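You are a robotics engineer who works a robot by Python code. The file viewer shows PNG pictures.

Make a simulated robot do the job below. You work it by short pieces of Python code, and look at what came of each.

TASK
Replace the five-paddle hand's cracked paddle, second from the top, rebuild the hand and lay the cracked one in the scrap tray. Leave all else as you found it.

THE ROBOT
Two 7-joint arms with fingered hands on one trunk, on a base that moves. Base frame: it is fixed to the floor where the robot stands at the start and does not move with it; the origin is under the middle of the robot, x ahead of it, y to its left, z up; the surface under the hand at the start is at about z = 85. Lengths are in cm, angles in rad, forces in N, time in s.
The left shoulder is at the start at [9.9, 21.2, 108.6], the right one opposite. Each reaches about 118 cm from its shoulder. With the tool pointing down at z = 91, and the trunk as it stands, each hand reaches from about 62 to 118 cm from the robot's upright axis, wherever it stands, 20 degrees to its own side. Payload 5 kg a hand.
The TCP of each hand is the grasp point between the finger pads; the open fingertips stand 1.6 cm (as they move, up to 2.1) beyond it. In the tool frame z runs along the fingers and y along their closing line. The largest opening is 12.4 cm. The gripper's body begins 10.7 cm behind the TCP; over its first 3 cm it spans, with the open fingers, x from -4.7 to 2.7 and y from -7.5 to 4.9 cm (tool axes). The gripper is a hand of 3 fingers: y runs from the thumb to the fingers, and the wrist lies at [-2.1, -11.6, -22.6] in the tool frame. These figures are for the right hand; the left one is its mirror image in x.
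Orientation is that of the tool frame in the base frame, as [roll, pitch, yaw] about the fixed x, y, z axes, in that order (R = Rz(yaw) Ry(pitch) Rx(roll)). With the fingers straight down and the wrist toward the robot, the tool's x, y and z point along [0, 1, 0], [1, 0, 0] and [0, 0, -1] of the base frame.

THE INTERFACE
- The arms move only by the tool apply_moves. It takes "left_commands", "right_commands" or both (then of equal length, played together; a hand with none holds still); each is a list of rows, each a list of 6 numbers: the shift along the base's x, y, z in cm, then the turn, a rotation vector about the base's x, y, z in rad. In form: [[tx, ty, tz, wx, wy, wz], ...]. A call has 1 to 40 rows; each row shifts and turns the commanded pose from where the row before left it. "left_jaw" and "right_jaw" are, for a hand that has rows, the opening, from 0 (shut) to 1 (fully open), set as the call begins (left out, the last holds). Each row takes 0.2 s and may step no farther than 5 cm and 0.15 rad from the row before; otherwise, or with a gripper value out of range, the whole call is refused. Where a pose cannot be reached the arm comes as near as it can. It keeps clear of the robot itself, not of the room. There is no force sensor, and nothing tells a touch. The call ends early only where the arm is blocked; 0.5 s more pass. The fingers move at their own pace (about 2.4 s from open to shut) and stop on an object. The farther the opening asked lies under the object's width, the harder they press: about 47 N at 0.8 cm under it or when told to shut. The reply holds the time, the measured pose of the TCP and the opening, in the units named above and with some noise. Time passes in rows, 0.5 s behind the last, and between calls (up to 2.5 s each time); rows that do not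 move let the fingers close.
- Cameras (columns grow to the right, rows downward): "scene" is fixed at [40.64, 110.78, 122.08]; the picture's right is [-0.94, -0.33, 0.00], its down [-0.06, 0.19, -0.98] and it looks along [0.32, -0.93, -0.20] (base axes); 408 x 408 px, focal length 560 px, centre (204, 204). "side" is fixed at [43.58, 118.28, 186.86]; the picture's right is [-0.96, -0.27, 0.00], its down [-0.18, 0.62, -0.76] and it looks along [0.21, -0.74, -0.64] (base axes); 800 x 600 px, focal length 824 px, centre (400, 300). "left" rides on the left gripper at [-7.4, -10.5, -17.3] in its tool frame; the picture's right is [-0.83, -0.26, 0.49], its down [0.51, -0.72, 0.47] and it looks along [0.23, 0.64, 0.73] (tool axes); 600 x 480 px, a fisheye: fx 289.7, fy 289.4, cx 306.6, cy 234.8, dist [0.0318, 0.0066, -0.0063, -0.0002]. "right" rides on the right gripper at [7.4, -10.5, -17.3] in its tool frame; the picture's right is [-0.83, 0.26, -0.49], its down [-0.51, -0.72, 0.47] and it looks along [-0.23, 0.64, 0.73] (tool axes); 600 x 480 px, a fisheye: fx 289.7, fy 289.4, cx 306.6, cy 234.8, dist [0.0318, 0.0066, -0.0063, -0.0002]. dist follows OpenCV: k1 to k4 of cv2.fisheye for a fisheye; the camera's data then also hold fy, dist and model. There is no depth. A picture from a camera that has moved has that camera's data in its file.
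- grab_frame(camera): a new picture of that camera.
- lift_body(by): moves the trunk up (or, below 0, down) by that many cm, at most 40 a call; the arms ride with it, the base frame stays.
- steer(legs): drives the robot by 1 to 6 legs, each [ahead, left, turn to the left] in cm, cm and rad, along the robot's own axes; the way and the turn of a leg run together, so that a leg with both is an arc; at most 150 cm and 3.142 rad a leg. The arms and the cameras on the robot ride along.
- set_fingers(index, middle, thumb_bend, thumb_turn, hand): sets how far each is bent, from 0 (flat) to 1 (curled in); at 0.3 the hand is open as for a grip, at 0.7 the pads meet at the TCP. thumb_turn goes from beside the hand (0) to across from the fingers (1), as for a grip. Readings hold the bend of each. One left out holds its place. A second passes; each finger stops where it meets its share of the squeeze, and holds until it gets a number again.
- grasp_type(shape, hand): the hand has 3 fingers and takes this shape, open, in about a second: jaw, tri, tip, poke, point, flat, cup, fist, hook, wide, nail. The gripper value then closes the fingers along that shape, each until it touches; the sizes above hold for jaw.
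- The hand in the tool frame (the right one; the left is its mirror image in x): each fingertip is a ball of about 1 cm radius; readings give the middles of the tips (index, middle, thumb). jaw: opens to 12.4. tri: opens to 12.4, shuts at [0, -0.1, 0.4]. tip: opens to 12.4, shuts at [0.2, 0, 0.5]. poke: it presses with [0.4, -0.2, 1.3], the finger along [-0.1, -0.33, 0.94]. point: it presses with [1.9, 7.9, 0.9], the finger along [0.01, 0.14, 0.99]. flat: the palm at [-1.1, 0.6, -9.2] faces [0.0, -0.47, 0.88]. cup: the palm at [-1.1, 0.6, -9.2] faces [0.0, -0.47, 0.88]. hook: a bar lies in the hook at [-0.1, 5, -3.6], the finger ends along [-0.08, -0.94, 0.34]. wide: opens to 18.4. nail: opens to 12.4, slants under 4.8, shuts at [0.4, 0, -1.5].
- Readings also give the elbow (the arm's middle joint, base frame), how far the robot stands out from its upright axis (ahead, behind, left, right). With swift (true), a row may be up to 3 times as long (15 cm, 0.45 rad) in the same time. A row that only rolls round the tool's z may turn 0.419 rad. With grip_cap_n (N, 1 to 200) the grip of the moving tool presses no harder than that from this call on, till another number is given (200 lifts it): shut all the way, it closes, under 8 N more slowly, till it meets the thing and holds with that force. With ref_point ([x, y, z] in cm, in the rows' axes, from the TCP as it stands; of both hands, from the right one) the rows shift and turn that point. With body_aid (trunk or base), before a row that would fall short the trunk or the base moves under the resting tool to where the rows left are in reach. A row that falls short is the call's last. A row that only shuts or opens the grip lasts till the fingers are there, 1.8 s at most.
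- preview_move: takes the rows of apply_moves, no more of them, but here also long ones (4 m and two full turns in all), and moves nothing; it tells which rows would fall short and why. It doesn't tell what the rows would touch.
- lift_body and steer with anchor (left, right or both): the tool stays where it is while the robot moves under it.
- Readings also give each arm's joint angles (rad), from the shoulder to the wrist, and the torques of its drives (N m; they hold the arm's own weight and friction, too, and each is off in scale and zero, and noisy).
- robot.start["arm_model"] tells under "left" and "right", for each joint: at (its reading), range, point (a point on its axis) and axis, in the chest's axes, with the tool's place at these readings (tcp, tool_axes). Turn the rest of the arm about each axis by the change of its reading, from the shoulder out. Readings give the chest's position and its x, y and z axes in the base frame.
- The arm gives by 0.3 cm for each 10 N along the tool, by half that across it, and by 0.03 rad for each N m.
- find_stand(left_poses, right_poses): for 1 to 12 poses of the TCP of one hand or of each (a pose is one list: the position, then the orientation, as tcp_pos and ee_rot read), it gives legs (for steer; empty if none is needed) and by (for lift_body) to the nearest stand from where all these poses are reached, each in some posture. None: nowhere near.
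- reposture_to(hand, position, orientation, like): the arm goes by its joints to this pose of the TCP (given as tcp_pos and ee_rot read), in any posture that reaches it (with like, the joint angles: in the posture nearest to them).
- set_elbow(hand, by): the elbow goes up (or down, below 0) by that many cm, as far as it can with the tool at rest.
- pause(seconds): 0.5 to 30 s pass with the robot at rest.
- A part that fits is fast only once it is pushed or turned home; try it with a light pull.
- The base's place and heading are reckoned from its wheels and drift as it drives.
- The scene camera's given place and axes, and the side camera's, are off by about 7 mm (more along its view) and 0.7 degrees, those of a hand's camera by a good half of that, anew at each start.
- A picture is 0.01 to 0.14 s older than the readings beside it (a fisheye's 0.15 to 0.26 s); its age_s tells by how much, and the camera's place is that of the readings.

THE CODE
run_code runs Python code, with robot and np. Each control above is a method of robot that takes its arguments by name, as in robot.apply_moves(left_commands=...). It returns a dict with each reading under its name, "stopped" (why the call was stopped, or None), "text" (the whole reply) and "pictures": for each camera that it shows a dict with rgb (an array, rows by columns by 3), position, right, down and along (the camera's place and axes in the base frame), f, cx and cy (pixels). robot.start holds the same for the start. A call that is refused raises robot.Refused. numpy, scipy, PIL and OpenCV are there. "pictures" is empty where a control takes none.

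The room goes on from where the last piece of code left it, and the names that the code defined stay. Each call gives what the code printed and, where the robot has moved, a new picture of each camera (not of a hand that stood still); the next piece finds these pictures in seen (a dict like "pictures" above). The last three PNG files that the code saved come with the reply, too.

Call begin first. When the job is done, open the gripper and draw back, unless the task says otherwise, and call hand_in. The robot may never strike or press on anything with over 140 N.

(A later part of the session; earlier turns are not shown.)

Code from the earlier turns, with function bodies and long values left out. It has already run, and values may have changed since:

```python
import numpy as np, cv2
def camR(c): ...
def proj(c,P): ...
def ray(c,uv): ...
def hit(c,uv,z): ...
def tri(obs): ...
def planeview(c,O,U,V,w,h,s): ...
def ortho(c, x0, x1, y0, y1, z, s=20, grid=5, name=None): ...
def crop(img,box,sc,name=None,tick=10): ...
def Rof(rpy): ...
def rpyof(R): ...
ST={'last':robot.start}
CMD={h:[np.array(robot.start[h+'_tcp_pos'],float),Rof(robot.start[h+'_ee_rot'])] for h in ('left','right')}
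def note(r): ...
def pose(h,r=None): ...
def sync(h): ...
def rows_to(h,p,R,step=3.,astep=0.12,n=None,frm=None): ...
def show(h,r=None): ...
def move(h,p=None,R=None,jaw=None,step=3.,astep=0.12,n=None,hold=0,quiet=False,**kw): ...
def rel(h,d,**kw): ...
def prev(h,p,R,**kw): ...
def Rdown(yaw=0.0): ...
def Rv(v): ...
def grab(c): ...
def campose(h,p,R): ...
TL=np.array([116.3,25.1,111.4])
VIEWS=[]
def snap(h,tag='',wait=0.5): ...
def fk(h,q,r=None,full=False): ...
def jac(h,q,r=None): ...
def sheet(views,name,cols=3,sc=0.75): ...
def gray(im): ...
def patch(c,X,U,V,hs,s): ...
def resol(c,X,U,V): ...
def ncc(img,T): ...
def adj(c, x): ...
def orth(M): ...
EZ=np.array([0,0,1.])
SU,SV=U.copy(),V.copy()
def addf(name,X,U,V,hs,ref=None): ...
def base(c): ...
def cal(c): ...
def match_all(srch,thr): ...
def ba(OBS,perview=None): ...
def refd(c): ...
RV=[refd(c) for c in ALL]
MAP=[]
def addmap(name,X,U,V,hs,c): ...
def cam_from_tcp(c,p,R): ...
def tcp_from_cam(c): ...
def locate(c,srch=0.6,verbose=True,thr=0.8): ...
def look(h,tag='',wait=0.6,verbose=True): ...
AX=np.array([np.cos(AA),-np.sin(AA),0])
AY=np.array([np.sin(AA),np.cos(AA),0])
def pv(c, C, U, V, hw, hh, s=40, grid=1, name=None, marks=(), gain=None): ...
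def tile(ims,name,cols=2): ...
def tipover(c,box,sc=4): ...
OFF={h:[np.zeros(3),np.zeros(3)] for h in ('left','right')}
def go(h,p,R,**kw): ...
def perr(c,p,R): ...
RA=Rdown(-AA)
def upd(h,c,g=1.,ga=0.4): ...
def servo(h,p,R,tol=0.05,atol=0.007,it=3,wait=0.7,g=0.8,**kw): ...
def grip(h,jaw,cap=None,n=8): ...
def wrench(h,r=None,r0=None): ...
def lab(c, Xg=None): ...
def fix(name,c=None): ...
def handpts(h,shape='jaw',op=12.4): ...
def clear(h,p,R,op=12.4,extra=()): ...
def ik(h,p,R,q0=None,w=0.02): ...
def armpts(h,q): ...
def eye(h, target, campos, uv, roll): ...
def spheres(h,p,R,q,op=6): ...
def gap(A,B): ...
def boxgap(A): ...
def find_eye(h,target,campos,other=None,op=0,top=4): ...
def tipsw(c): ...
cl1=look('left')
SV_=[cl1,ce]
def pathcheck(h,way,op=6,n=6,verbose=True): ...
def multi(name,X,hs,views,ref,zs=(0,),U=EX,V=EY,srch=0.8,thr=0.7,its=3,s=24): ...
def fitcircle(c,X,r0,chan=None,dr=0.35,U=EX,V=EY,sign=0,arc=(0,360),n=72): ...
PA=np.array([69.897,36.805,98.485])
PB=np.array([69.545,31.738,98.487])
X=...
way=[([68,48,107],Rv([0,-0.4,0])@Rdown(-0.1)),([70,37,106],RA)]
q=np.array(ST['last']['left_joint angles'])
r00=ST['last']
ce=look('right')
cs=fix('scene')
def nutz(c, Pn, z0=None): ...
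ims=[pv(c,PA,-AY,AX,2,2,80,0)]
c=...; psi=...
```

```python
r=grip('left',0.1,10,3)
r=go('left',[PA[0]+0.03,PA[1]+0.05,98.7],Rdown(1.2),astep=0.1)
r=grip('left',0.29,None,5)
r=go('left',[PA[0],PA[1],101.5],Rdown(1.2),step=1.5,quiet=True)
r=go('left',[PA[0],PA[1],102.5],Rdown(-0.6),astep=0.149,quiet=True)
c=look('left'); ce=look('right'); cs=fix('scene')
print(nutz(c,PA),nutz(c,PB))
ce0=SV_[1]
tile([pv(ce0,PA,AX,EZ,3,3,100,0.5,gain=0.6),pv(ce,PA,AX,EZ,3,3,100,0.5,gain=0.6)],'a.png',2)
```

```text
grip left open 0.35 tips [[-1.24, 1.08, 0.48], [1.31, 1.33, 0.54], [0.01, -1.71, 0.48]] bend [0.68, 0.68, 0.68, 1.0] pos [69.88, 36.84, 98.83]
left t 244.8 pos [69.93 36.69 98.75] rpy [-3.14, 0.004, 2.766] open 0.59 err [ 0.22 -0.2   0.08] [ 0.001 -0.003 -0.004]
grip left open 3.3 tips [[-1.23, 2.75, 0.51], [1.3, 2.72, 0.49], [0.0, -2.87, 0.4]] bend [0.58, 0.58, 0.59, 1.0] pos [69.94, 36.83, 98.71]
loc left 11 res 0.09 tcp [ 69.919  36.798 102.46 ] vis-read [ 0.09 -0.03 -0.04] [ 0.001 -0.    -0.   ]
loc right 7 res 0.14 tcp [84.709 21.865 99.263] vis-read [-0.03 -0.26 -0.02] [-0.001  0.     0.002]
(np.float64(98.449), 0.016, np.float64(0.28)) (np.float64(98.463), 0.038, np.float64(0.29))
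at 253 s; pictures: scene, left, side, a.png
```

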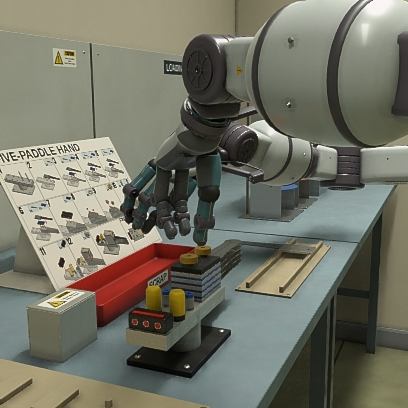

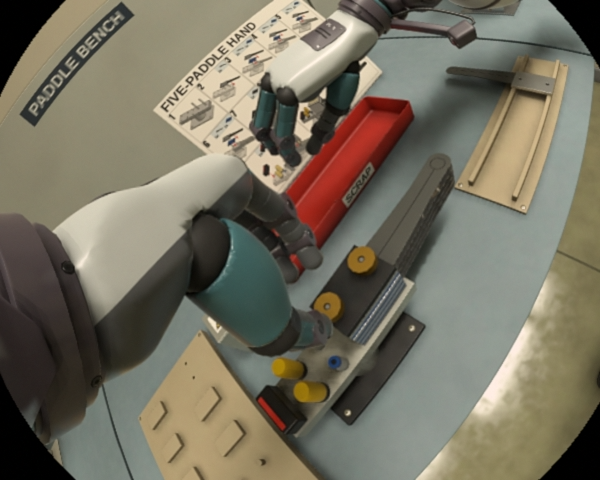

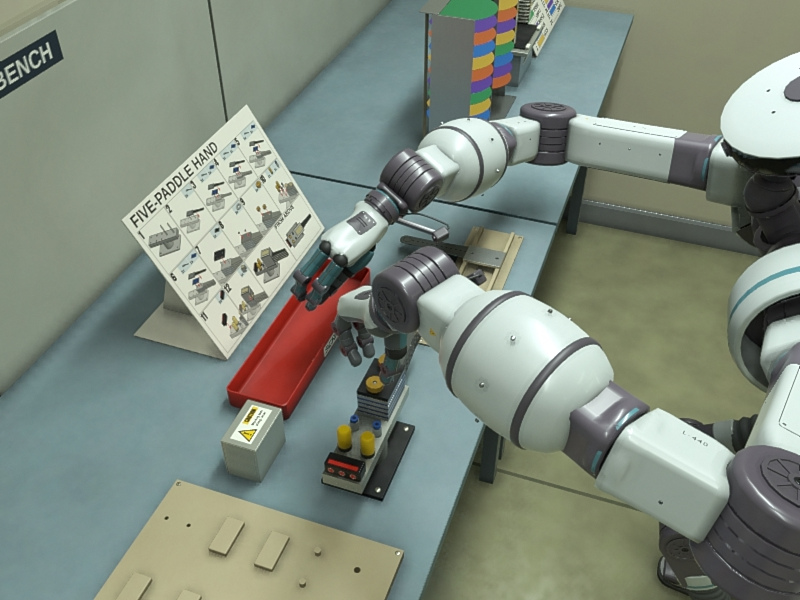

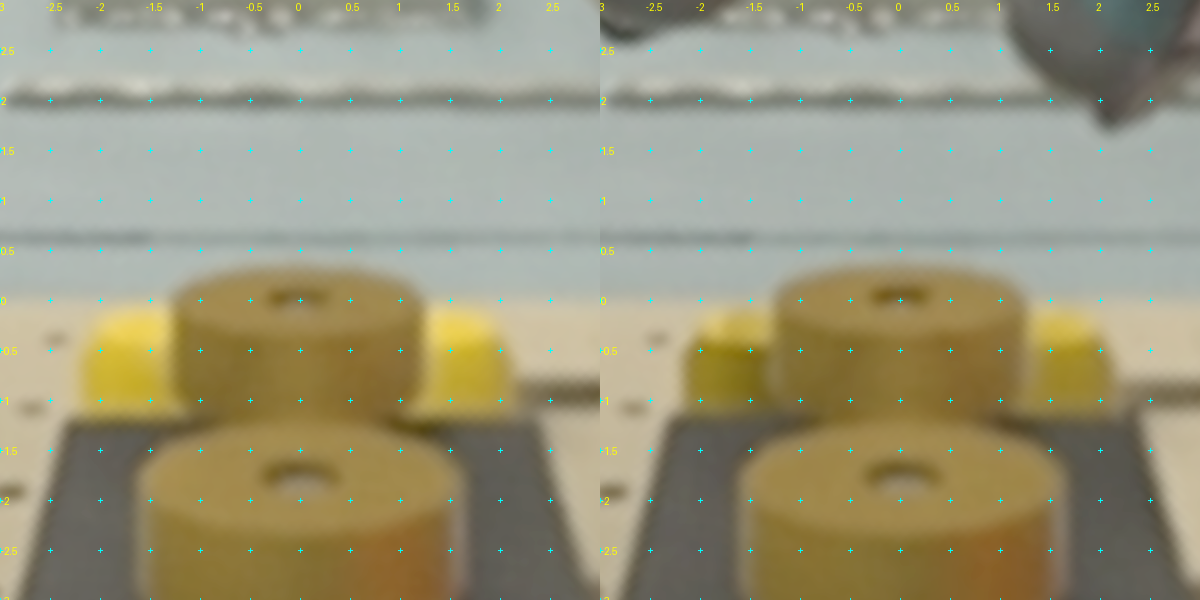

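```python
def rim(c,X,r0=1.29,n=288,dr=0.3,chan=(1,0,-1)):
    g=c['rgb'].astype(np.float32)@np.array(chan,np.float32)
    th=np.linspace(0,2*np.pi,n,endpoint=False); rr=np.linspace(r0-dr,r0+dr,41); D=np.c_[np.cos(th),np.sin(th),0*th]
    uv=proj(c,np.asarray(X)+rr[None,:,None]*D[:,None,:]).astype(np.float32); pr=cv2.remap(g,uv[...,0],uv[...,1],cv2.INTER_CUBIC)
    d=np.maximum(-np.diff(pr,axis=1),0); d=np.maximum(d-0.3*d.max(1,keepdims=True),0)+1e-9
    re=(d*(rr[1:]+rr[:-1])/2).sum(1)/d.sum(1); return np.fft.rfft(re)/n*2
def facets(c,X):
    X,r,e=fitcircle(c,X,1.3,[1,0,-1],sign=-1); F=rim(c,X); k=8+np.argmax(np.abs(F[8:30])); return int(k),round(abs(F[k]),4),round(np.degrees(-np.angle(F[k])/k),1),np.round(X,3)
def shift(c0,c1,X,U,V,hs,s=40,srch=0.5):
    T,_=patch(c0,X,U,V,hs,s); I,_=patch(c1,X,U,V,hs+srch,s); m,dx,dy=ncc(I,T); return round(m,3),round(dx/s,3),round(dy/s,3)
print('A',shift(ce0,ce,PA+[0,0,0.1],AX,EZ,0.45),'B',shift(ce0,ce,PB,AX,EZ,0.6))
r=go('left',[76,44,104],RA,quiet=True)
c=look('left',wait=1.0)
for cc in (cl1,c): print(facets(cc,PA),facets(cc,PB))
tile([pv(cl1,PA,-AY,AX,2,2,130,0),pv(c,PA,-AY,AX,2,2,130,0)],'a.png',2)
```

```text
A (0.983, np.float64(0.021), np.float64(0.012)) B (0.991, np.float64(0.024), np.float64(0.006))
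loc left 9 res 0.04 tcp [ 76.058  44.092 104.025] vis-read [ 0.09 -0.09 -0.01] [-0.001 -0.002 -0.001]
(12, np.float64(0.011), np.float64(-4.5), array([69.893, 36.798, 98.485])) (12, np.float64(0.0111), np.float64(-4.3), array([69.536, 31.737, 98.487]))
(12, np.float64(0.0097), np.float64(-4.5), array([69.901, 36.807, 98.485])) (12, np.float64(0.0107), np.float64(-3.5), array([69.538, 31.744, 98.487]))
at 255 s; pictures: scene, left, side, a.png
```

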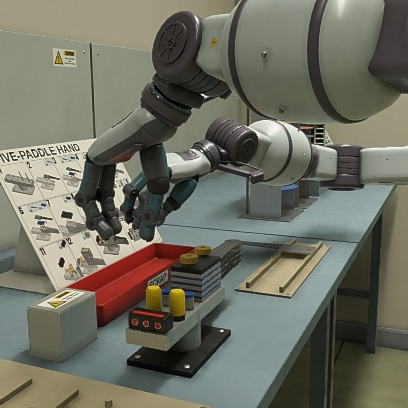

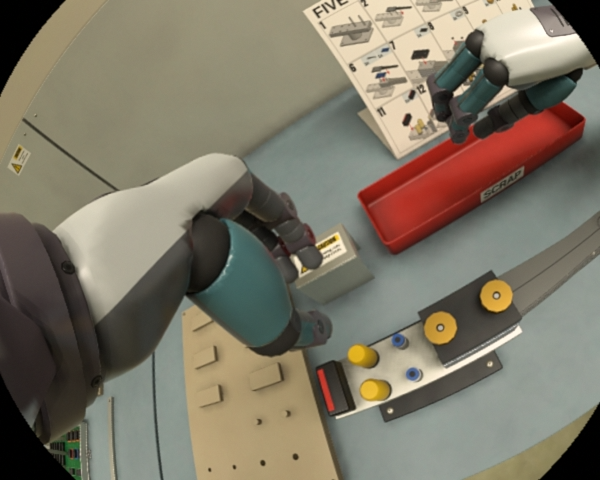

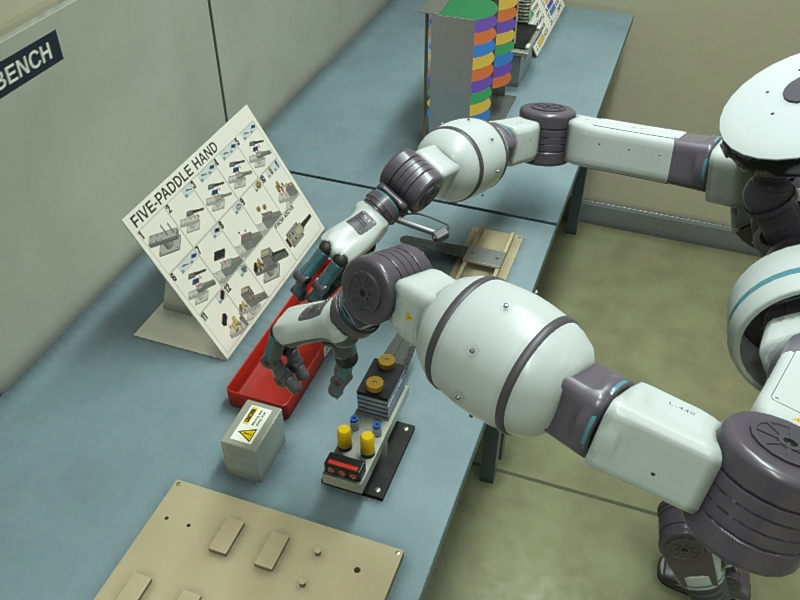

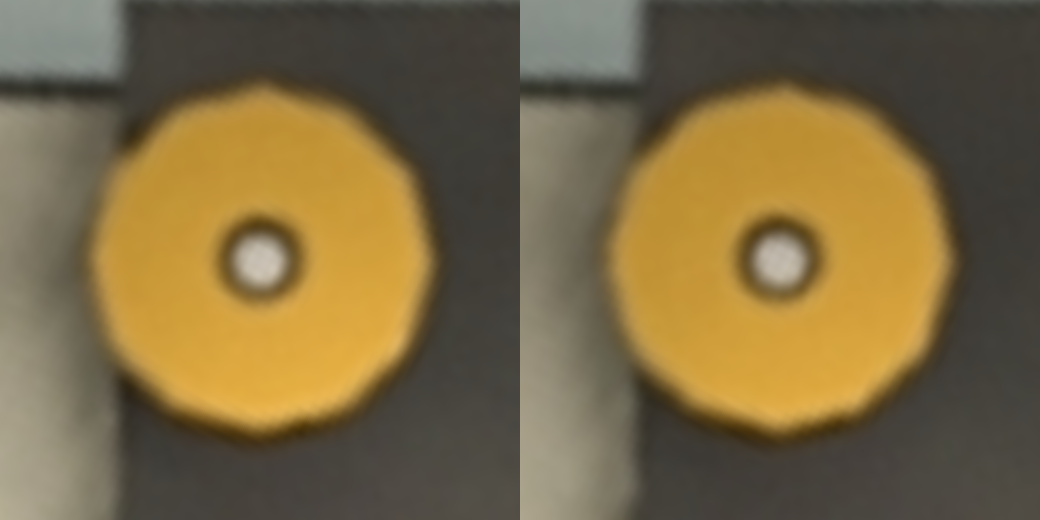

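```python
r=go('left',[PA[0],PA[1],102.5],RA,quiet=True)
c=servo('left',[PA[0],PA[1],98.6],RA,step=0.8,it=2)
r00=note(robot.pause(seconds=0.5))
for j,cap in ((0.2,4),(0.12,4),(0.0,8),(0.0,14)):
    r=grip('left',j,cap,4); print('   cap',cap,np.round(wrench('left',r0=r00),2))
for k in range(4):
    r=rel('left',[0,0,0.2],quiet=True); c=look('left',wait=0.5,verbose=False)
    print(np.round(c['vp'],2),round(CMD['left'][0][2]+OFF['left'][0][2],2),np.round(wrench('left',r0=r00),2),nutz(c,PA),ST['last']['left_opening'],c['tips'].tolist())
ce=look('right'); cs=fix('scene')
tile([pv(ce,PA,AX,EZ,5,4,60,1,gain=0.6),crop(cs,(150,210,240,290),6)],'a.png',2)
```

```text
servo left n 10 err [-0.003 -0.056 -0.041] [-0.004 -0.001 -0.002] read-vis [-0.03 -0.05  0.06]
 servo left n 10 err [ 0.006  0.044 -0.077] [-0.005  0.001 -0.001] read-vis [ 0.02 -0.02  0.04]
 servo left n 10 err [0.003 0.06  0.028] [ 0.003  0.003 -0.002] read-vis [-0.08  0.06  0.01]
grip left open 2.52 tips [[-1.18, 2.08, 0.48], [1.31, 2.22, 0.55], [0.01, -2.38, 0.46]] bend [0.63, 0.62, 0.62, 1.0] pos [69.82, 36.92, 98.66]
   cap 4 [ 1.04 -0.08 -0.89  0.09 -0.02 -0.01]
grip left open 1.56 tips [[-1.22, 1.71, 0.35], [1.3, 1.46, 0.43], [0.03, -1.78, 0.28]] bend [0.66, 0.67, 0.65, 1.0] pos [69.83, 36.97, 98.63]
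   cap 4 [ 3.91 -1.79 -2.88  0.09  0.32  0.02]
grip left open 1.39 tips [[-1.21, 1.34, 0.48], [1.32, 1.23, 0.25], [-0.14, -1.59, 0.23]] bend [0.68, 0.7, 0.66, 1.0] pos [69.81, 36.88, 98.6]
   cap 8 [ 3.86 -1.3  -1.67  0.11 -0.55  0.14]
grip left open 1.22 tips [[-1.23, 1.3, 0.4], [1.33, 1.08, 0.28], [-0.1, -1.47, 0.28]] bend [0.7, 0.7, 0.66, 1.0] pos [69.81, 36.87, 98.55]
   cap 14 [ 5.62 -0.54 -0.97 -0.2   0.26 -0.2 ]
[69.76 36.86 98.66] 98.8 [ 4.25 -1.43  2.89 -0.07 -0.03 -0.09] (np.float64(98.461), 0.067, np.float64(0.23)) 1.21 [[-1.23, 1.3, 0.4], [1.33, 1.08, 0.28], [-0.1, -1.47, 0.28]]
[69.77 36.87 98.7 ] 99.0 [ 3.92 -0.93  4.67 -0.03 -0.26 -0.02] (np.float64(98.47), 0.057, np.float64(0.23)) 1.21 [[-1.23, 1.3, 0.4], [1.33, 1.08, 0.28], [-0.1, -1.47, 0.28]]
[69.76 36.89 98.75] 99.2 [ 6.   -1.84  7.74  0.18  0.21  0.02] (np.float64(98.46), 0.049, np.float64(0.22)) 1.18 [[-1.23, 1.3, 0.4], [1.33, 1.08, 0.28], [-0.1, -1.47, 0.28]]
[69.76 36.87 98.86] 99.4 [ 5.82 -0.37  9.68  0.02  0.26 -0.03] (np.float64(98.448), 0.069, np.float64(0.21)) 1.18 [[-1.23, 1.3, 0.4], [1.33, 1.08, 0.28], [-0.1, -1.47, 0.28]]
loc right 7 res 0.10 tcp [84.728 21.896 99.233] vis-read [-0.07 -0.11  0.02] [-0.001  0.     0.002]
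at 277 s; pictures: scene, left, side, a.png
```

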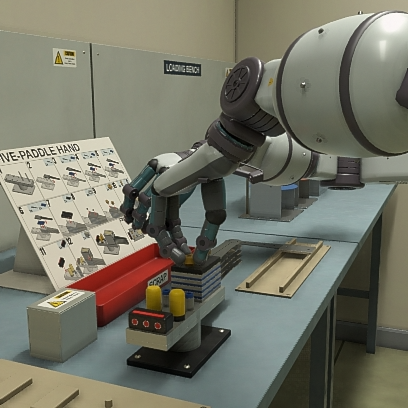

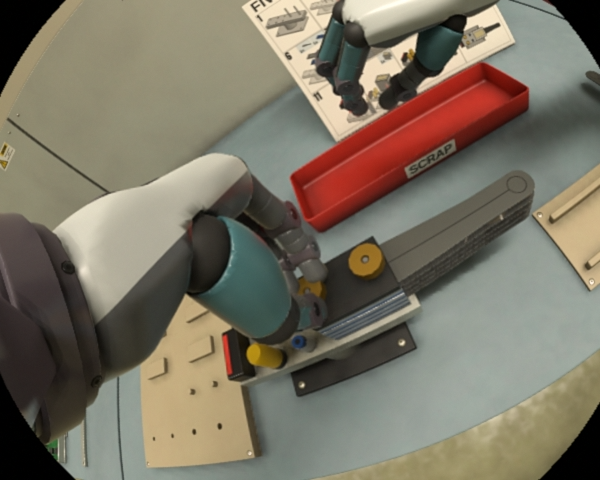

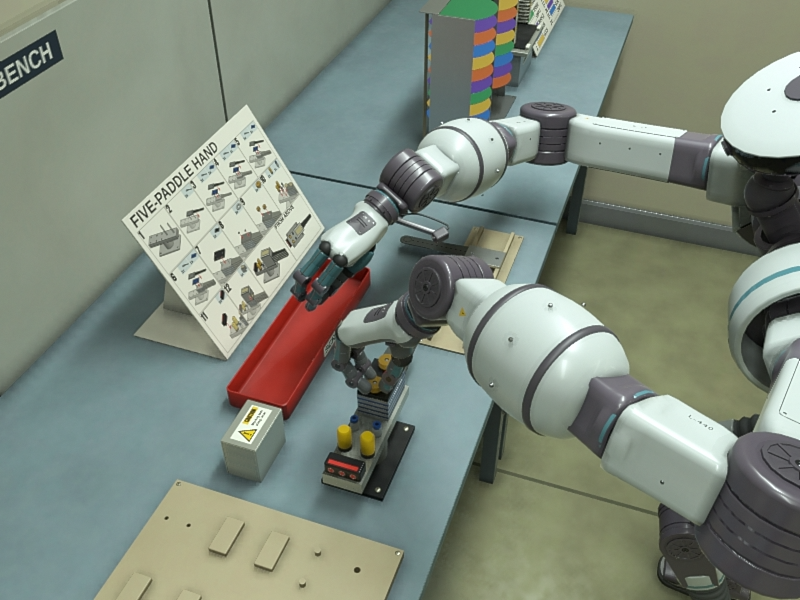

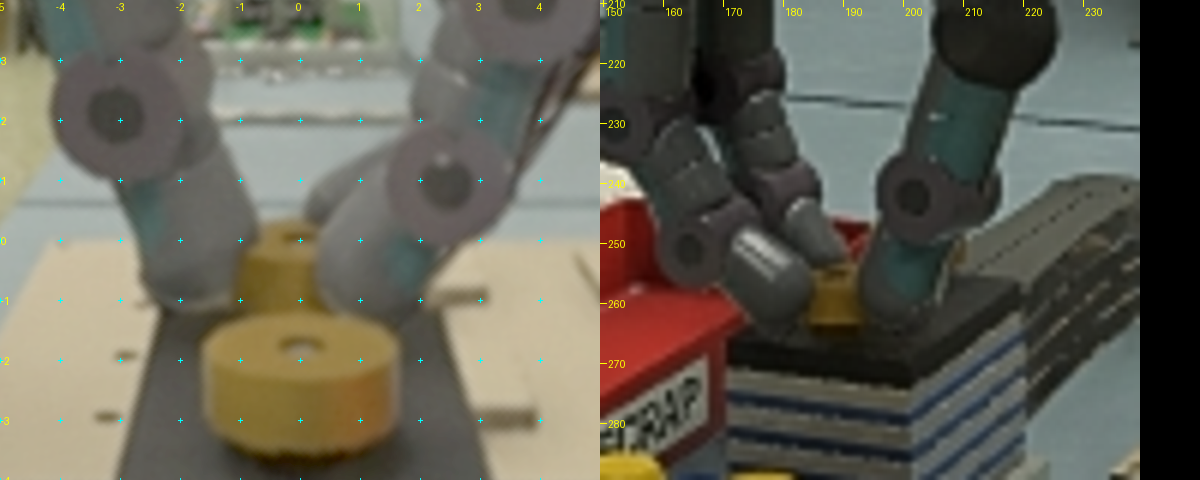

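```python
for k in range(4):
    r=rel('left',[0,0,0.2],quiet=True); c=look('left',wait=0.5,verbose=False); F=wrench('left',r0=r00)
    z=nutz(c,PA,PA[2])
    print(np.round(c['vp'],2),round(CMD['left'][0][2]+OFF['left'][0][2],2),np.round(F,2),z,ST['last']['left_opening'],c['tips'].tolist())
    if F[2]>19 or F[2]<3: break
ce=look('right'); cs=fix('scene')
tile([pv(ce,PA,AX,EZ,5,4,60,1,gain=0.6),crop(cs,(150,210,240,290),6)],'a.png',2)
pv(VIEWS[0] if 'vp' in VIEWS[0] else RV[0],TL+SU*25.5+SV*17.2,SU,-SV,9,5,70,0,'b.png')
```

```text
[69.77 36.9  98.97] 99.6 [ 8.52 -0.55 11.13 -0.07  0.69 -0.18] (np.float64(98.526), 0.032, np.float64(0.24)) 1.17 [[-1.23, 1.3, 0.4], [1.33, 1.16, 0.43], [-0.1, -1.47, 0.28]]
[69.7  36.89 99.19] 99.8 [-0.49 -2.5   1.01 -0.14 -0.09 -0.08] (np.float64(98.532), 0.033, np.float64(0.25)) 0.97 [[-1.21, 1.04, 0.46], [1.33, 1.2, 0.41], [-0.05, -1.08, 0.23]]
loc right 7 res 0.10 tcp [84.722 21.886 99.219] vis-read [-0.07 -0.12  0.02] [-0.     0.     0.002]
at 279 s; pictures: scene, left, side, a.png, b.png
```

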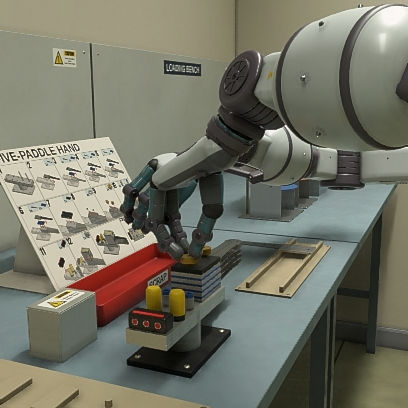

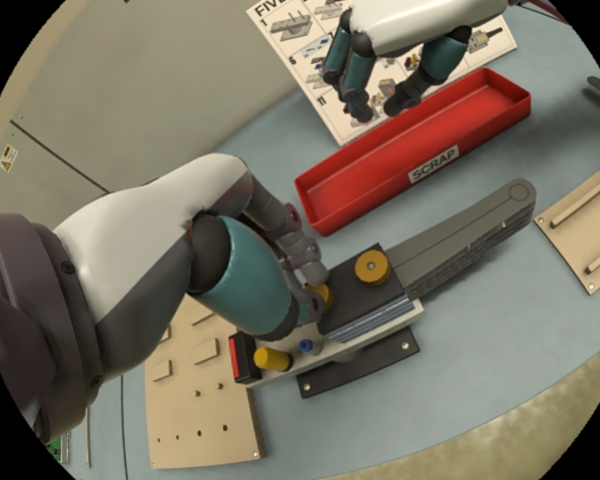

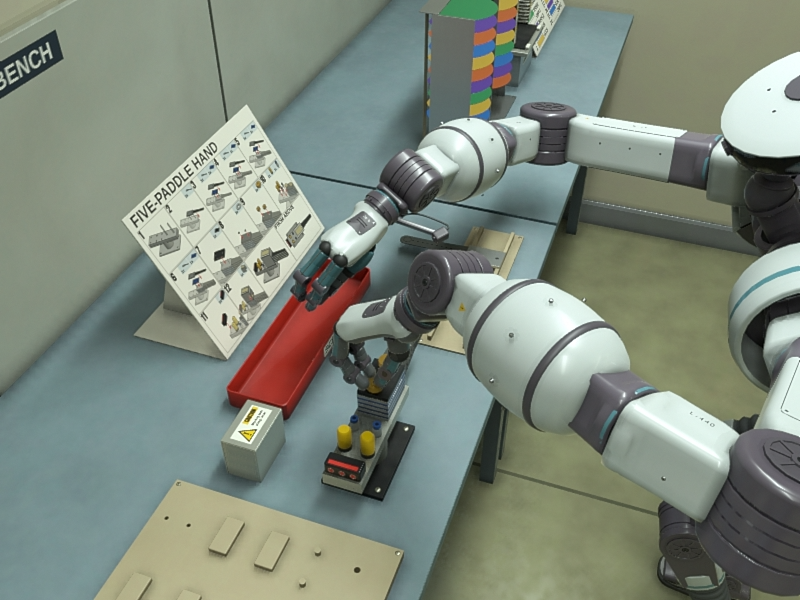

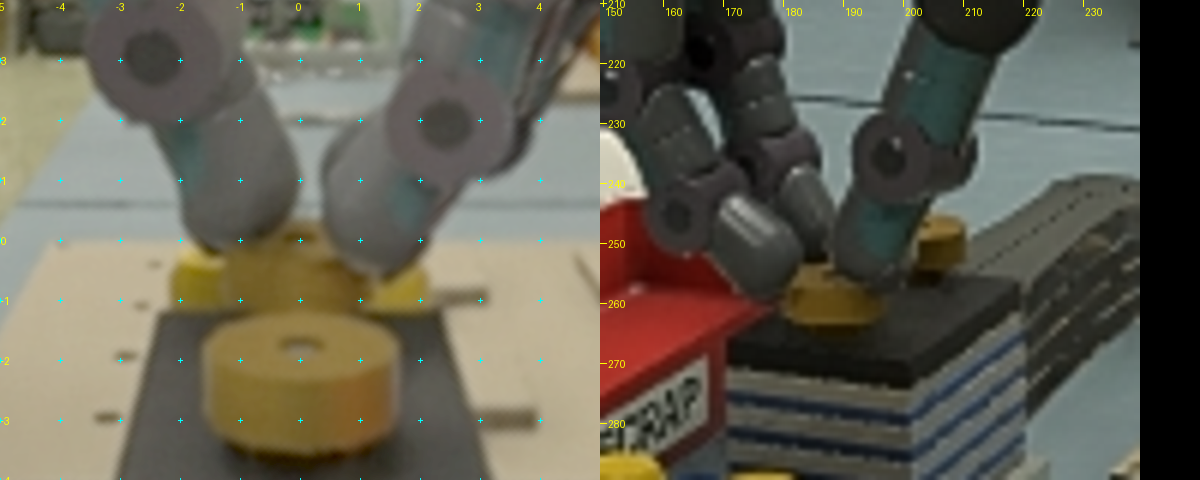

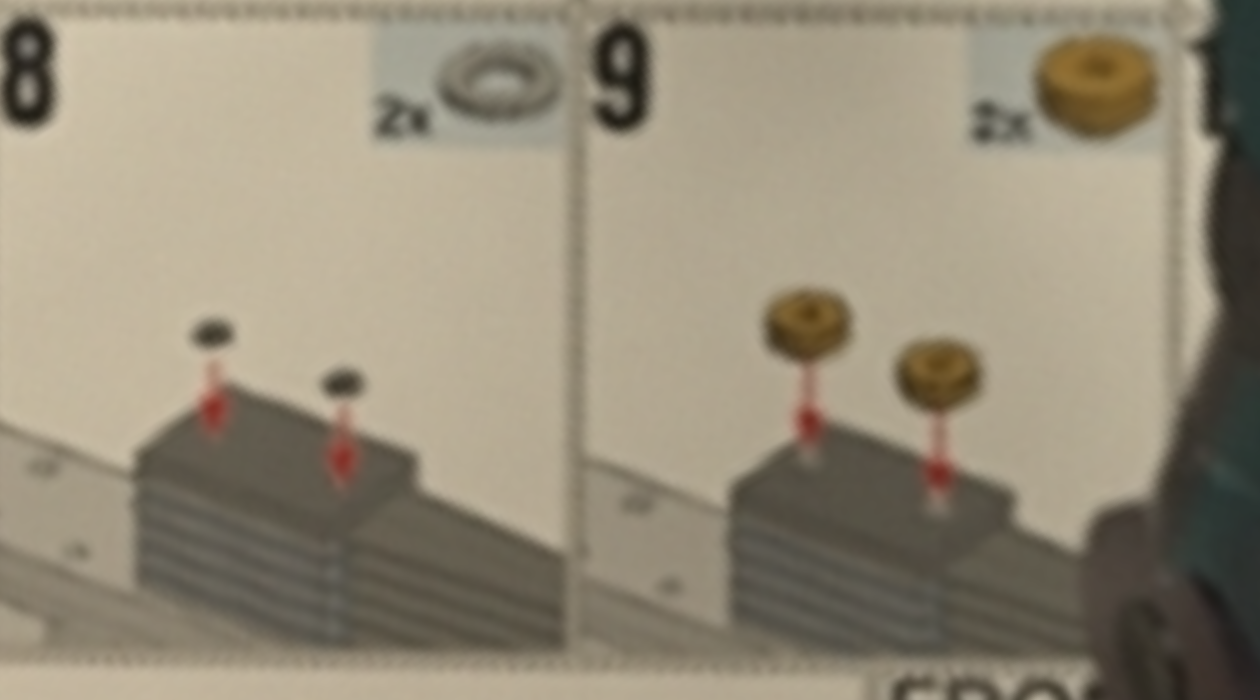

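```python
r=note(robot.pause(seconds=0.5)); show('left')
r=rel('left',[0,0,2.0],jaw=0.29,quiet=True)
r=rel('left',[0,0,3.0],quiet=True)
r=note(robot.grasp_type(shape='tip',hand='left'))
r=grip('left',0.29,4,10)
PSI=-0.3
c=servo('left',[PA[0],PA[1],101.0],Rdown(PSI),it=1)
c=servo('left',[PA[0],PA[1],98.55],Rdown(PSI),step=0.8,it=1)
def avg(h,n=4):
    T=[]
    for i in range(n): r=note(robot.pause(seconds=0.5)); T.append(r[h+'_joint torques'])
    r=dict(r); r[h+'_joint torques']=np.mean(T,0); return r
r00=avg('left')
for j,cap in ((0.22,2),(0.0,2),(0.0,4),(0.0,8),(0.0,14),(0.0,22)):
    r=grip('left',j,cap,6); print('   cap',cap,np.round(wrench('left',r0=r00),2))
    if r['left_opening']<0.9: break
c=look('left'); ce=look('right'); cs=fix('scene')
tile([pv(ce,PA,AX,EZ,5,4,60,1,gain=0.6),crop(cs,(150,210,240,290),6),pv(c,PA,-AY,AX,3,3,80,0)],'a.png',2)
```

```text
left t 280.0 pos [69.94 36.9  99.68] rpy [-3.139, -0.004, 1.509] open 0.83 err [ 0.26  0.05 -0.19] [0.004 0.002 0.   ]
grip left open 3.56 tips [[-0.11, 2.78, 0.49], [1.22, -0.35, -5.67], [0.06, -2.95, 0.35]] bend [0.57, 0.93, 0.58, 1.0] pos [69.94, 36.83, 104.95]
 servo left n 9 err [0.092 0.041 0.052] [ 0.004  0.002 -0.001] read-vis [-0.04  0.04  0.13]
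 servo left n 9 err [-0.022 -0.022  0.063] [ 0.004  0.001 -0.   ] read-vis [-0.05 -0.   -0.08]
 servo left n 8 err [-0.023 -0.057 -0.004] [ 0.004  0.001 -0.   ] read-vis [-0.09 -0.07 -0.03]
 servo left n 8 err [-0.012 -0.082  0.   ] [-0.004 -0.001 -0.001] read-vis [-0.1  -0.05 -0.03]
grip left open 3.0 tips [[-0.28, 2.54, 0.52], [1.15, -0.34, -6.1], [-0.04, -2.35, 0.27]] bend [0.6, 0.95, 0.6, 1.0] pos [69.91, 36.84, 98.54]
   cap 2 [-2.98  0.76 -1.43 -0.22 -0.36 -0.08]
grip left open 2.94 tips [[-0.12, 2.35, 0.57], [1.15, -0.34, -6.1], [-0.04, -2.35, 0.27]] bend [0.6, 0.95, 0.61, 1.0] pos [69.89, 36.84, 98.55]
   cap 2 [-0.84 -0.42 -2.01  0.02  0.06 -0.  ]
grip left open 2.59 tips [[-0.2, 1.96, 0.39], [1.17, -0.43, -6.61], [-0.1, -2.09, 0.28]] bend [0.63, 0.98, 0.62, 1.0] pos [69.81, 36.75, 98.63]
   cap 4 [ 0.53  0.99 -4.5  -0.01  0.16 -0.07]
grip left open 0.69 tips [[-0.38, 1.54, 0.66], [1.15, -0.34, -7.01], [0.19, -1.67, 0.36]] bend [0.64, 1.0, 0.68, 1.0] pos [69.78, 36.77, 98.79]
   cap 8 [ 1.86  0.03 -7.26  0.13  0.26  0.01]
loc left 8 res 0.19 tcp [69.86  36.694 98.804] vis-read [ 0.08 -0.07  0.02] [-0.001 -0.002  0.   ]
loc right 7 res 0.12 tcp [84.662 21.827 99.312] vis-read [-0.05 -0.   -0.06] [ 0.    -0.001  0.   ]
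at 305 s; pictures: scene, left, side, a.png
```

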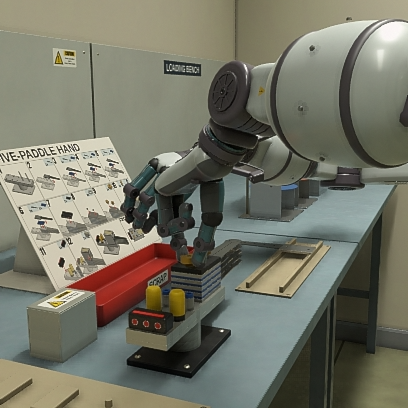

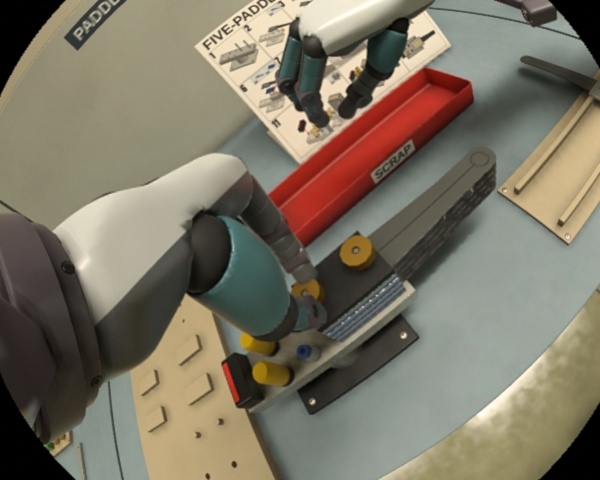

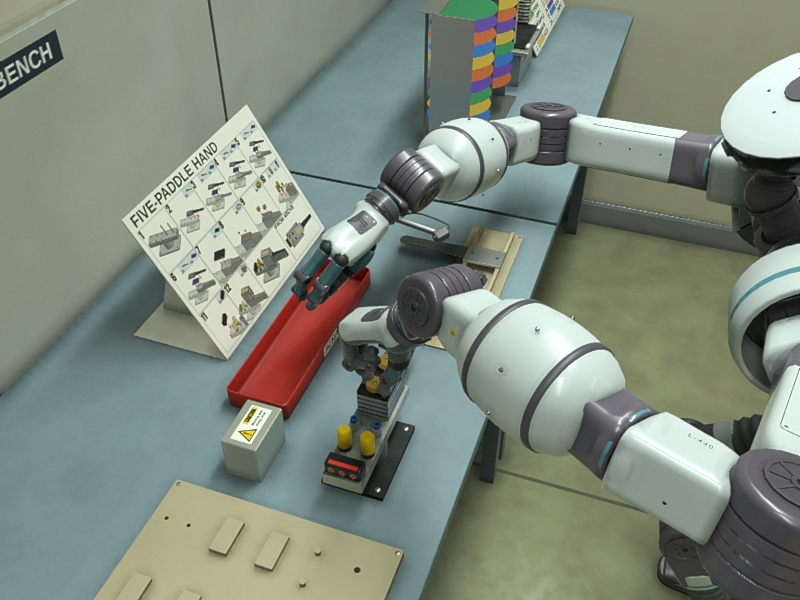

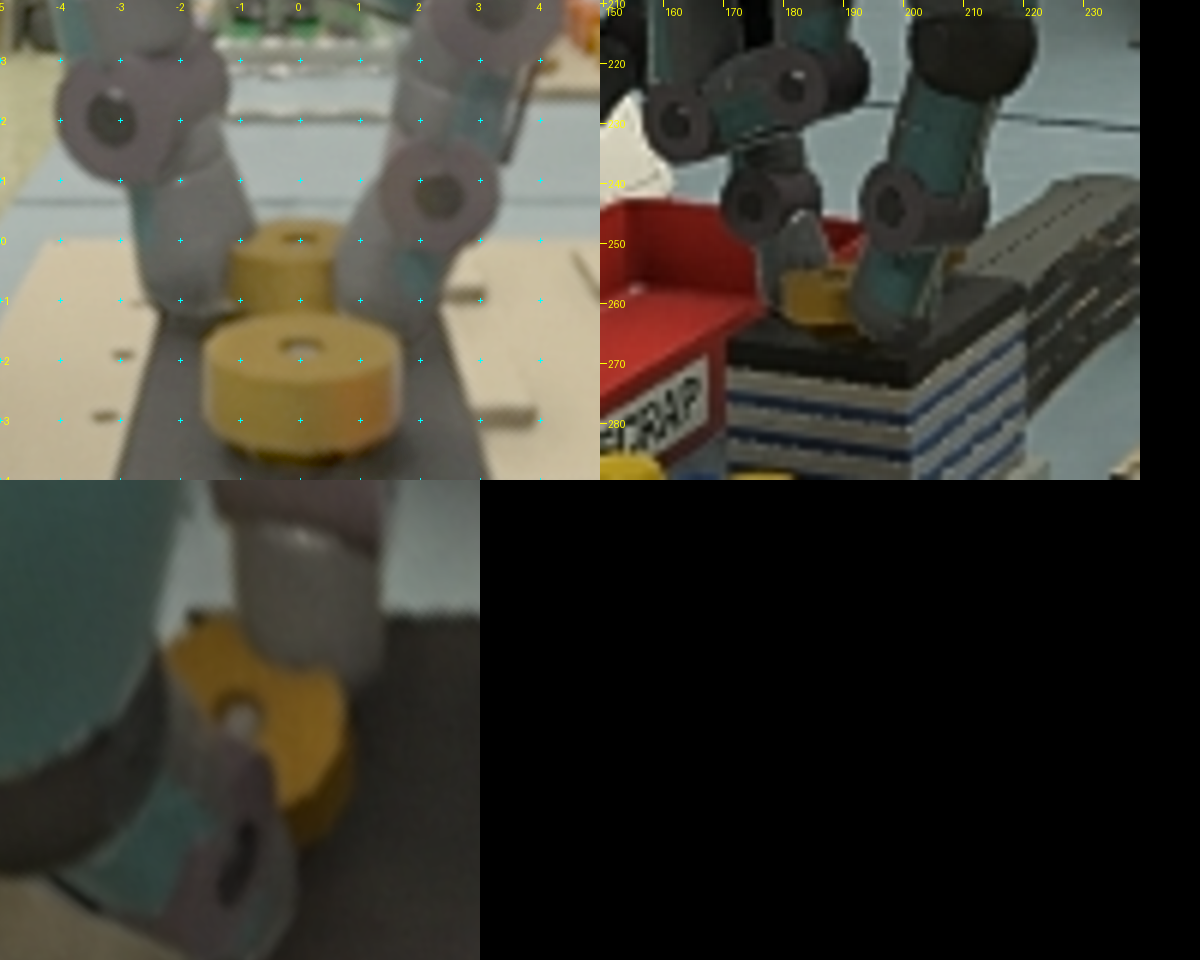

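```python
r=rel('left',[0,0,0.2],quiet=True)
ra=avg('left'); print('before',np.round(wrench('left',ra,r00),2),ra['left_fingertips'],ra['left_tcp_pos'])
ims=[]
c=look('left',verbose=False); ims.append(pv(c,PA,-AY,AX,2,2,100,0,gain=0.6))
for k in range(3):
    r=move('left',None,Rv([0,0,0.09])@CMD['left'][1],quiet=True)
    ra=avg('left',3); c=look('left',verbose=False); print(np.round(wrench('left',ra,r00),2),ra['left_fingertips'],ra['left_opening'],np.round(c['vp'],2),rpyof(c['vR'])-rpyof(CMD['left'][1]))
    ims.append(pv(c,PA,-AY,AX,2,2,100,0,gain=0.6))
r=grip('left',0.3,None,5)
r=rel('left',[0,0,3],quiet=True)
r=go('left',[76,44,104],RA,quiet=True)
c=look('left',wait=1.0)
print(facets(c,PA),facets(c,PB)); ims.append(pv(c,PA,-AY,AX,2,2,100,0))
tile(ims,'a.png',3)
```

```text
before [-0.57  0.75 -2.95  0.17 -0.03  0.1 ] [[-0.26, 1.49, 0.66], [1.19, -0.37, -7.1], [0.25, -1.68, 0.43]] [69.82, 36.9, 98.82]
[ 0.31  1.05 -0.12  0.01 -0.12  0.11] [[-0.26, 1.49, 0.66], [1.19, -0.37, -7.1], [0.25, -1.68, 0.43]] 0.82 [69.86 36.78 98.79] [-0.002  0.004 -0.005]
[-0.62  0.89 -0.24  0.01 -0.37  0.16] [[-0.26, 1.49, 0.66], [1.19, -0.37, -7.1], [0.25, -1.68, 0.43]] 0.74 [69.84 36.77 98.8 ] [ 0.001  0.001 -0.004]
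[-0.67  0.2  -0.69  0.2  -0.4   0.28] [[-0.26, 1.49, 0.66], [1.19, -0.37, -7.1], [0.37, -1.56, 0.4]] 0.7 [69.87 36.75 98.82] [-6.281  0.003 -0.001]
grip left open 3.85 tips [[-0.07, 2.88, 0.51], [1.3, -0.33, -5.73], [0.03, -2.98, 0.3]] bend [0.57, 0.93, 0.58, 1.0] pos [69.78, 36.72, 98.7]
loc left 11 res 0.05 tcp [ 75.963  43.967 104.019] vis-read [-0.05 -0.07  0.04] [ 0. -0. -0.]
(12, np.float64(0.0102), np.float64(-7.3), array([69.905, 36.811, 98.485])) (12, np.float64(0.0113), np.float64(-3.9), array([69.544, 31.748, 98.487]))
at 323 s; pictures: scene, left, side, a.png
```

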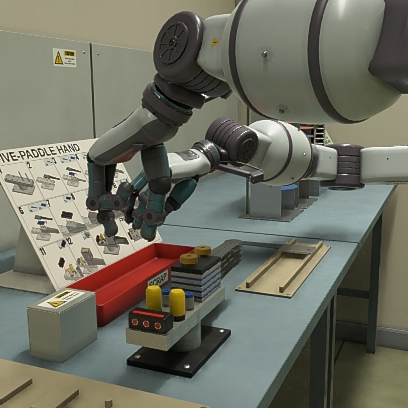

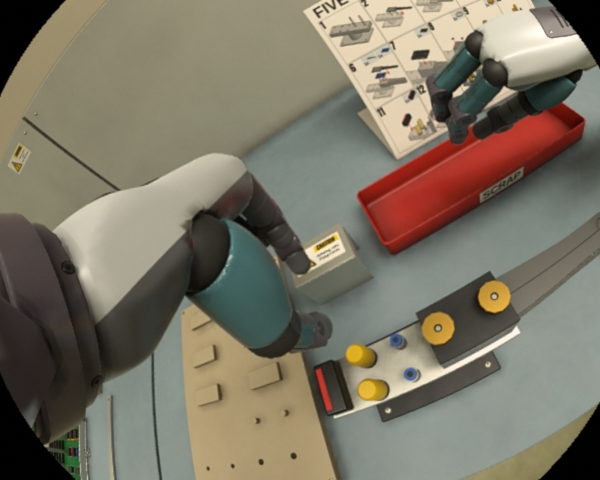

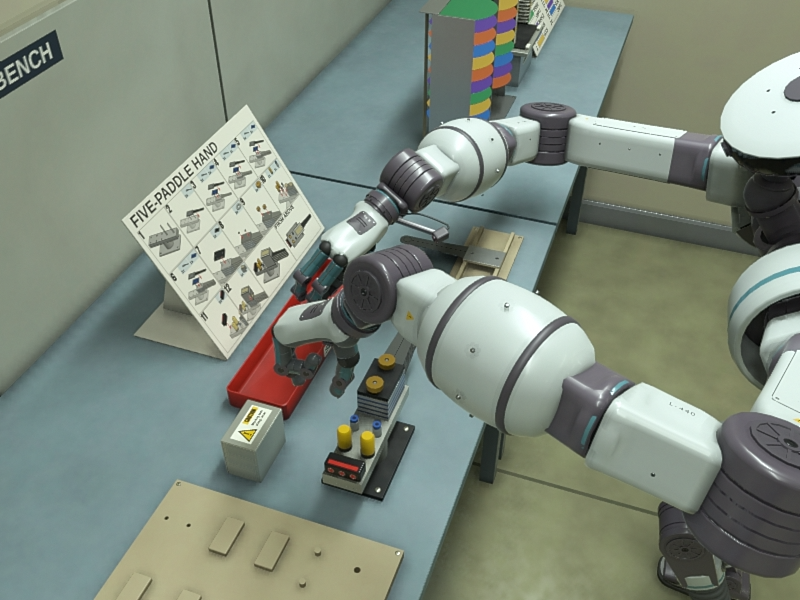

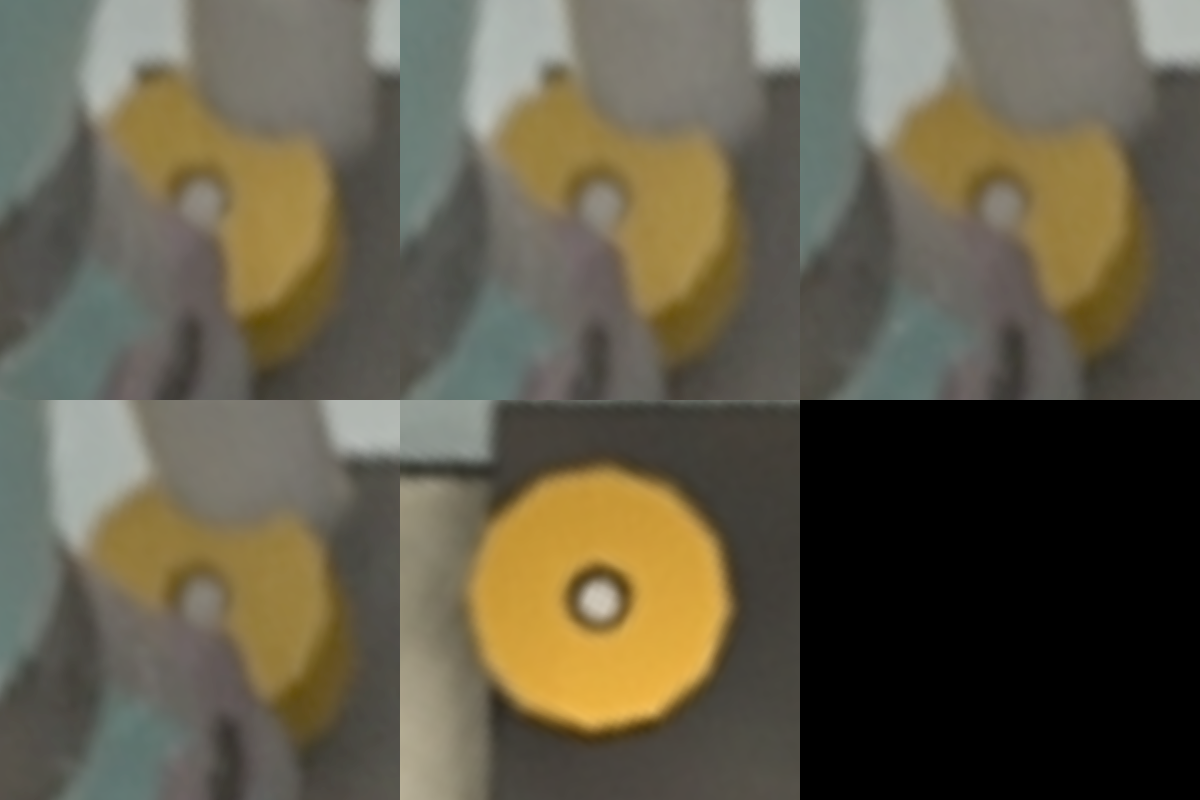

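```python
r=go('left',[PA[0],PA[1],104],Rdown(PSI),quiet=True)
r=note(robot.grasp_type(shape='tri',hand='left'))
r=grip('left',0.27,10,8)
c=servo('left',[PA[0],PA[1],98.62],Rdown(PSI),step=0.8,it=1)
r00=avg('left')
def radii(r,h='left'): return np.round(np.linalg.norm(np.array(r[h+'_fingertips'])[:,:2],axis=1),2)
for j,cap in ((0.19,4),(0.0,4),(0.0,8),(0.0,14),(0.0,20),(0.0,28),(0.0,36)):
    r=grip('left',j,cap,5); print('   cap',cap,radii(r),np.round(wrench('left',r0=r00),2))
    if radii(r).min()<1.3: break
c=look('left'); ce=look('right'); cs=fix('scene')
tile([pv(ce,PA,AX,EZ,5,4,60,1,gain=0.6),crop(cs,(150,210,240,290),6),pv(c,PA,-AY,AX,3,3,80,0)],'a.png',3)
```

```text
grip left open 3.33 tips [[-1.19, 2.69, 0.48], [1.29, 2.69, 0.52], [0.06, -2.81, 0.35]] bend [0.59, 0.59, 0.6, 1.0] pos [69.85, 36.89, 103.96]
 servo left n 8 err [ 0.005 -0.035  0.006] [-0.001 -0.003 -0.002] read-vis [ 0.01  0.07 -0.1 ]
grip left open 2.48 tips [[-1.2, 2.11, 0.5], [1.29, 2.21, 0.49], [-0.11, -2.29, 0.32]] bend [0.62, 0.62, 0.62, 1.0] pos [69.9, 36.84, 98.53]
   cap 4 [2.43 2.56 2.29] [ 0.74  0.07 -0.3  -0.14  0.12 -0.09]
grip left open 0.76 tips [[-1.24, 1.1, 0.51], [1.33, 1.2, 0.51], [0.08, -1.71, 0.41]] bend [0.69, 0.69, 0.66, 1.0] pos [69.86, 36.85, 98.59]
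   cap 4 [1.66 1.79 1.71] [ 2.82 -1.25 -2.63 -0.03  0.39 -0.16]
grip left open 0.8 tips [[-1.32, 0.99, 0.53], [1.3, 1.15, 0.35], [0.08, -1.71, 0.41]] bend [0.7, 0.69, 0.67, 1.0] pos [69.84, 36.86, 98.59]
   cap 8 [1.65 1.74 1.71] [ 3.04 -1.81 -1.27  0.02  0.17 -0.08]
grip left open 0.58 tips [[-1.32, 0.99, 0.53], [1.2, 1.12, 0.39], [0.04, -1.61, 0.41]] bend [0.7, 0.7, 0.67, 1.0] pos [69.77, 36.93, 98.69]
   cap 14 [1.65 1.64 1.61] [ 3.41 -3.08 -2.6   0.19  0.48 -0.08]
grip left open 0.4 tips [[-1.38, 0.84, 0.48], [1.34, 1.05, 0.44], [0.04, -1.61, 0.41]] bend [0.7, 0.7, 0.67, 1.0] pos [69.8, 36.95, 98.69]
   cap 20 [1.62 1.7  1.61] [ 4.4  -2.88 -1.29  0.18  0.63 -0.11]
grip left open 0.35 tips [[-1.38, 0.84, 0.48], [1.34, 1.05, 0.44], [0.02, -1.52, 0.36]] bend [0.7, 0.7, 0.67, 1.0] pos [69.78, 36.95, 98.68]
   cap 28 [1.62 1.7  1.52] [ 1.88 -2.25 -1.87 -0.08 -0.17 -0.03]
grip left open 0.0 tips [[-0.94, 0.49, 0.4], [1.45, -0.99, -0.62], [-0.14, -0.74, 0.24]] bend [0.71, 0.76, 0.7, 1.0] pos [68.94, 36.41, 98.72]
   cap 36 [1.06 1.76 0.75] [25.61  5.32 -1.95 -0.22  0.17 -0.24]
loc left 9 res 0.30 tcp [69.286 35.841 98.767] vis-read [-0.3  -0.17 -0.09] [ 0.003 -0.    -0.005]
loc right 7 res 0.12 tcp [84.665 21.934 99.285] vis-read [ 0.08  0.18 -0.09] [ 0.    -0.001  0.004]
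at 345 s; pictures: scene, left, side, a.png
```

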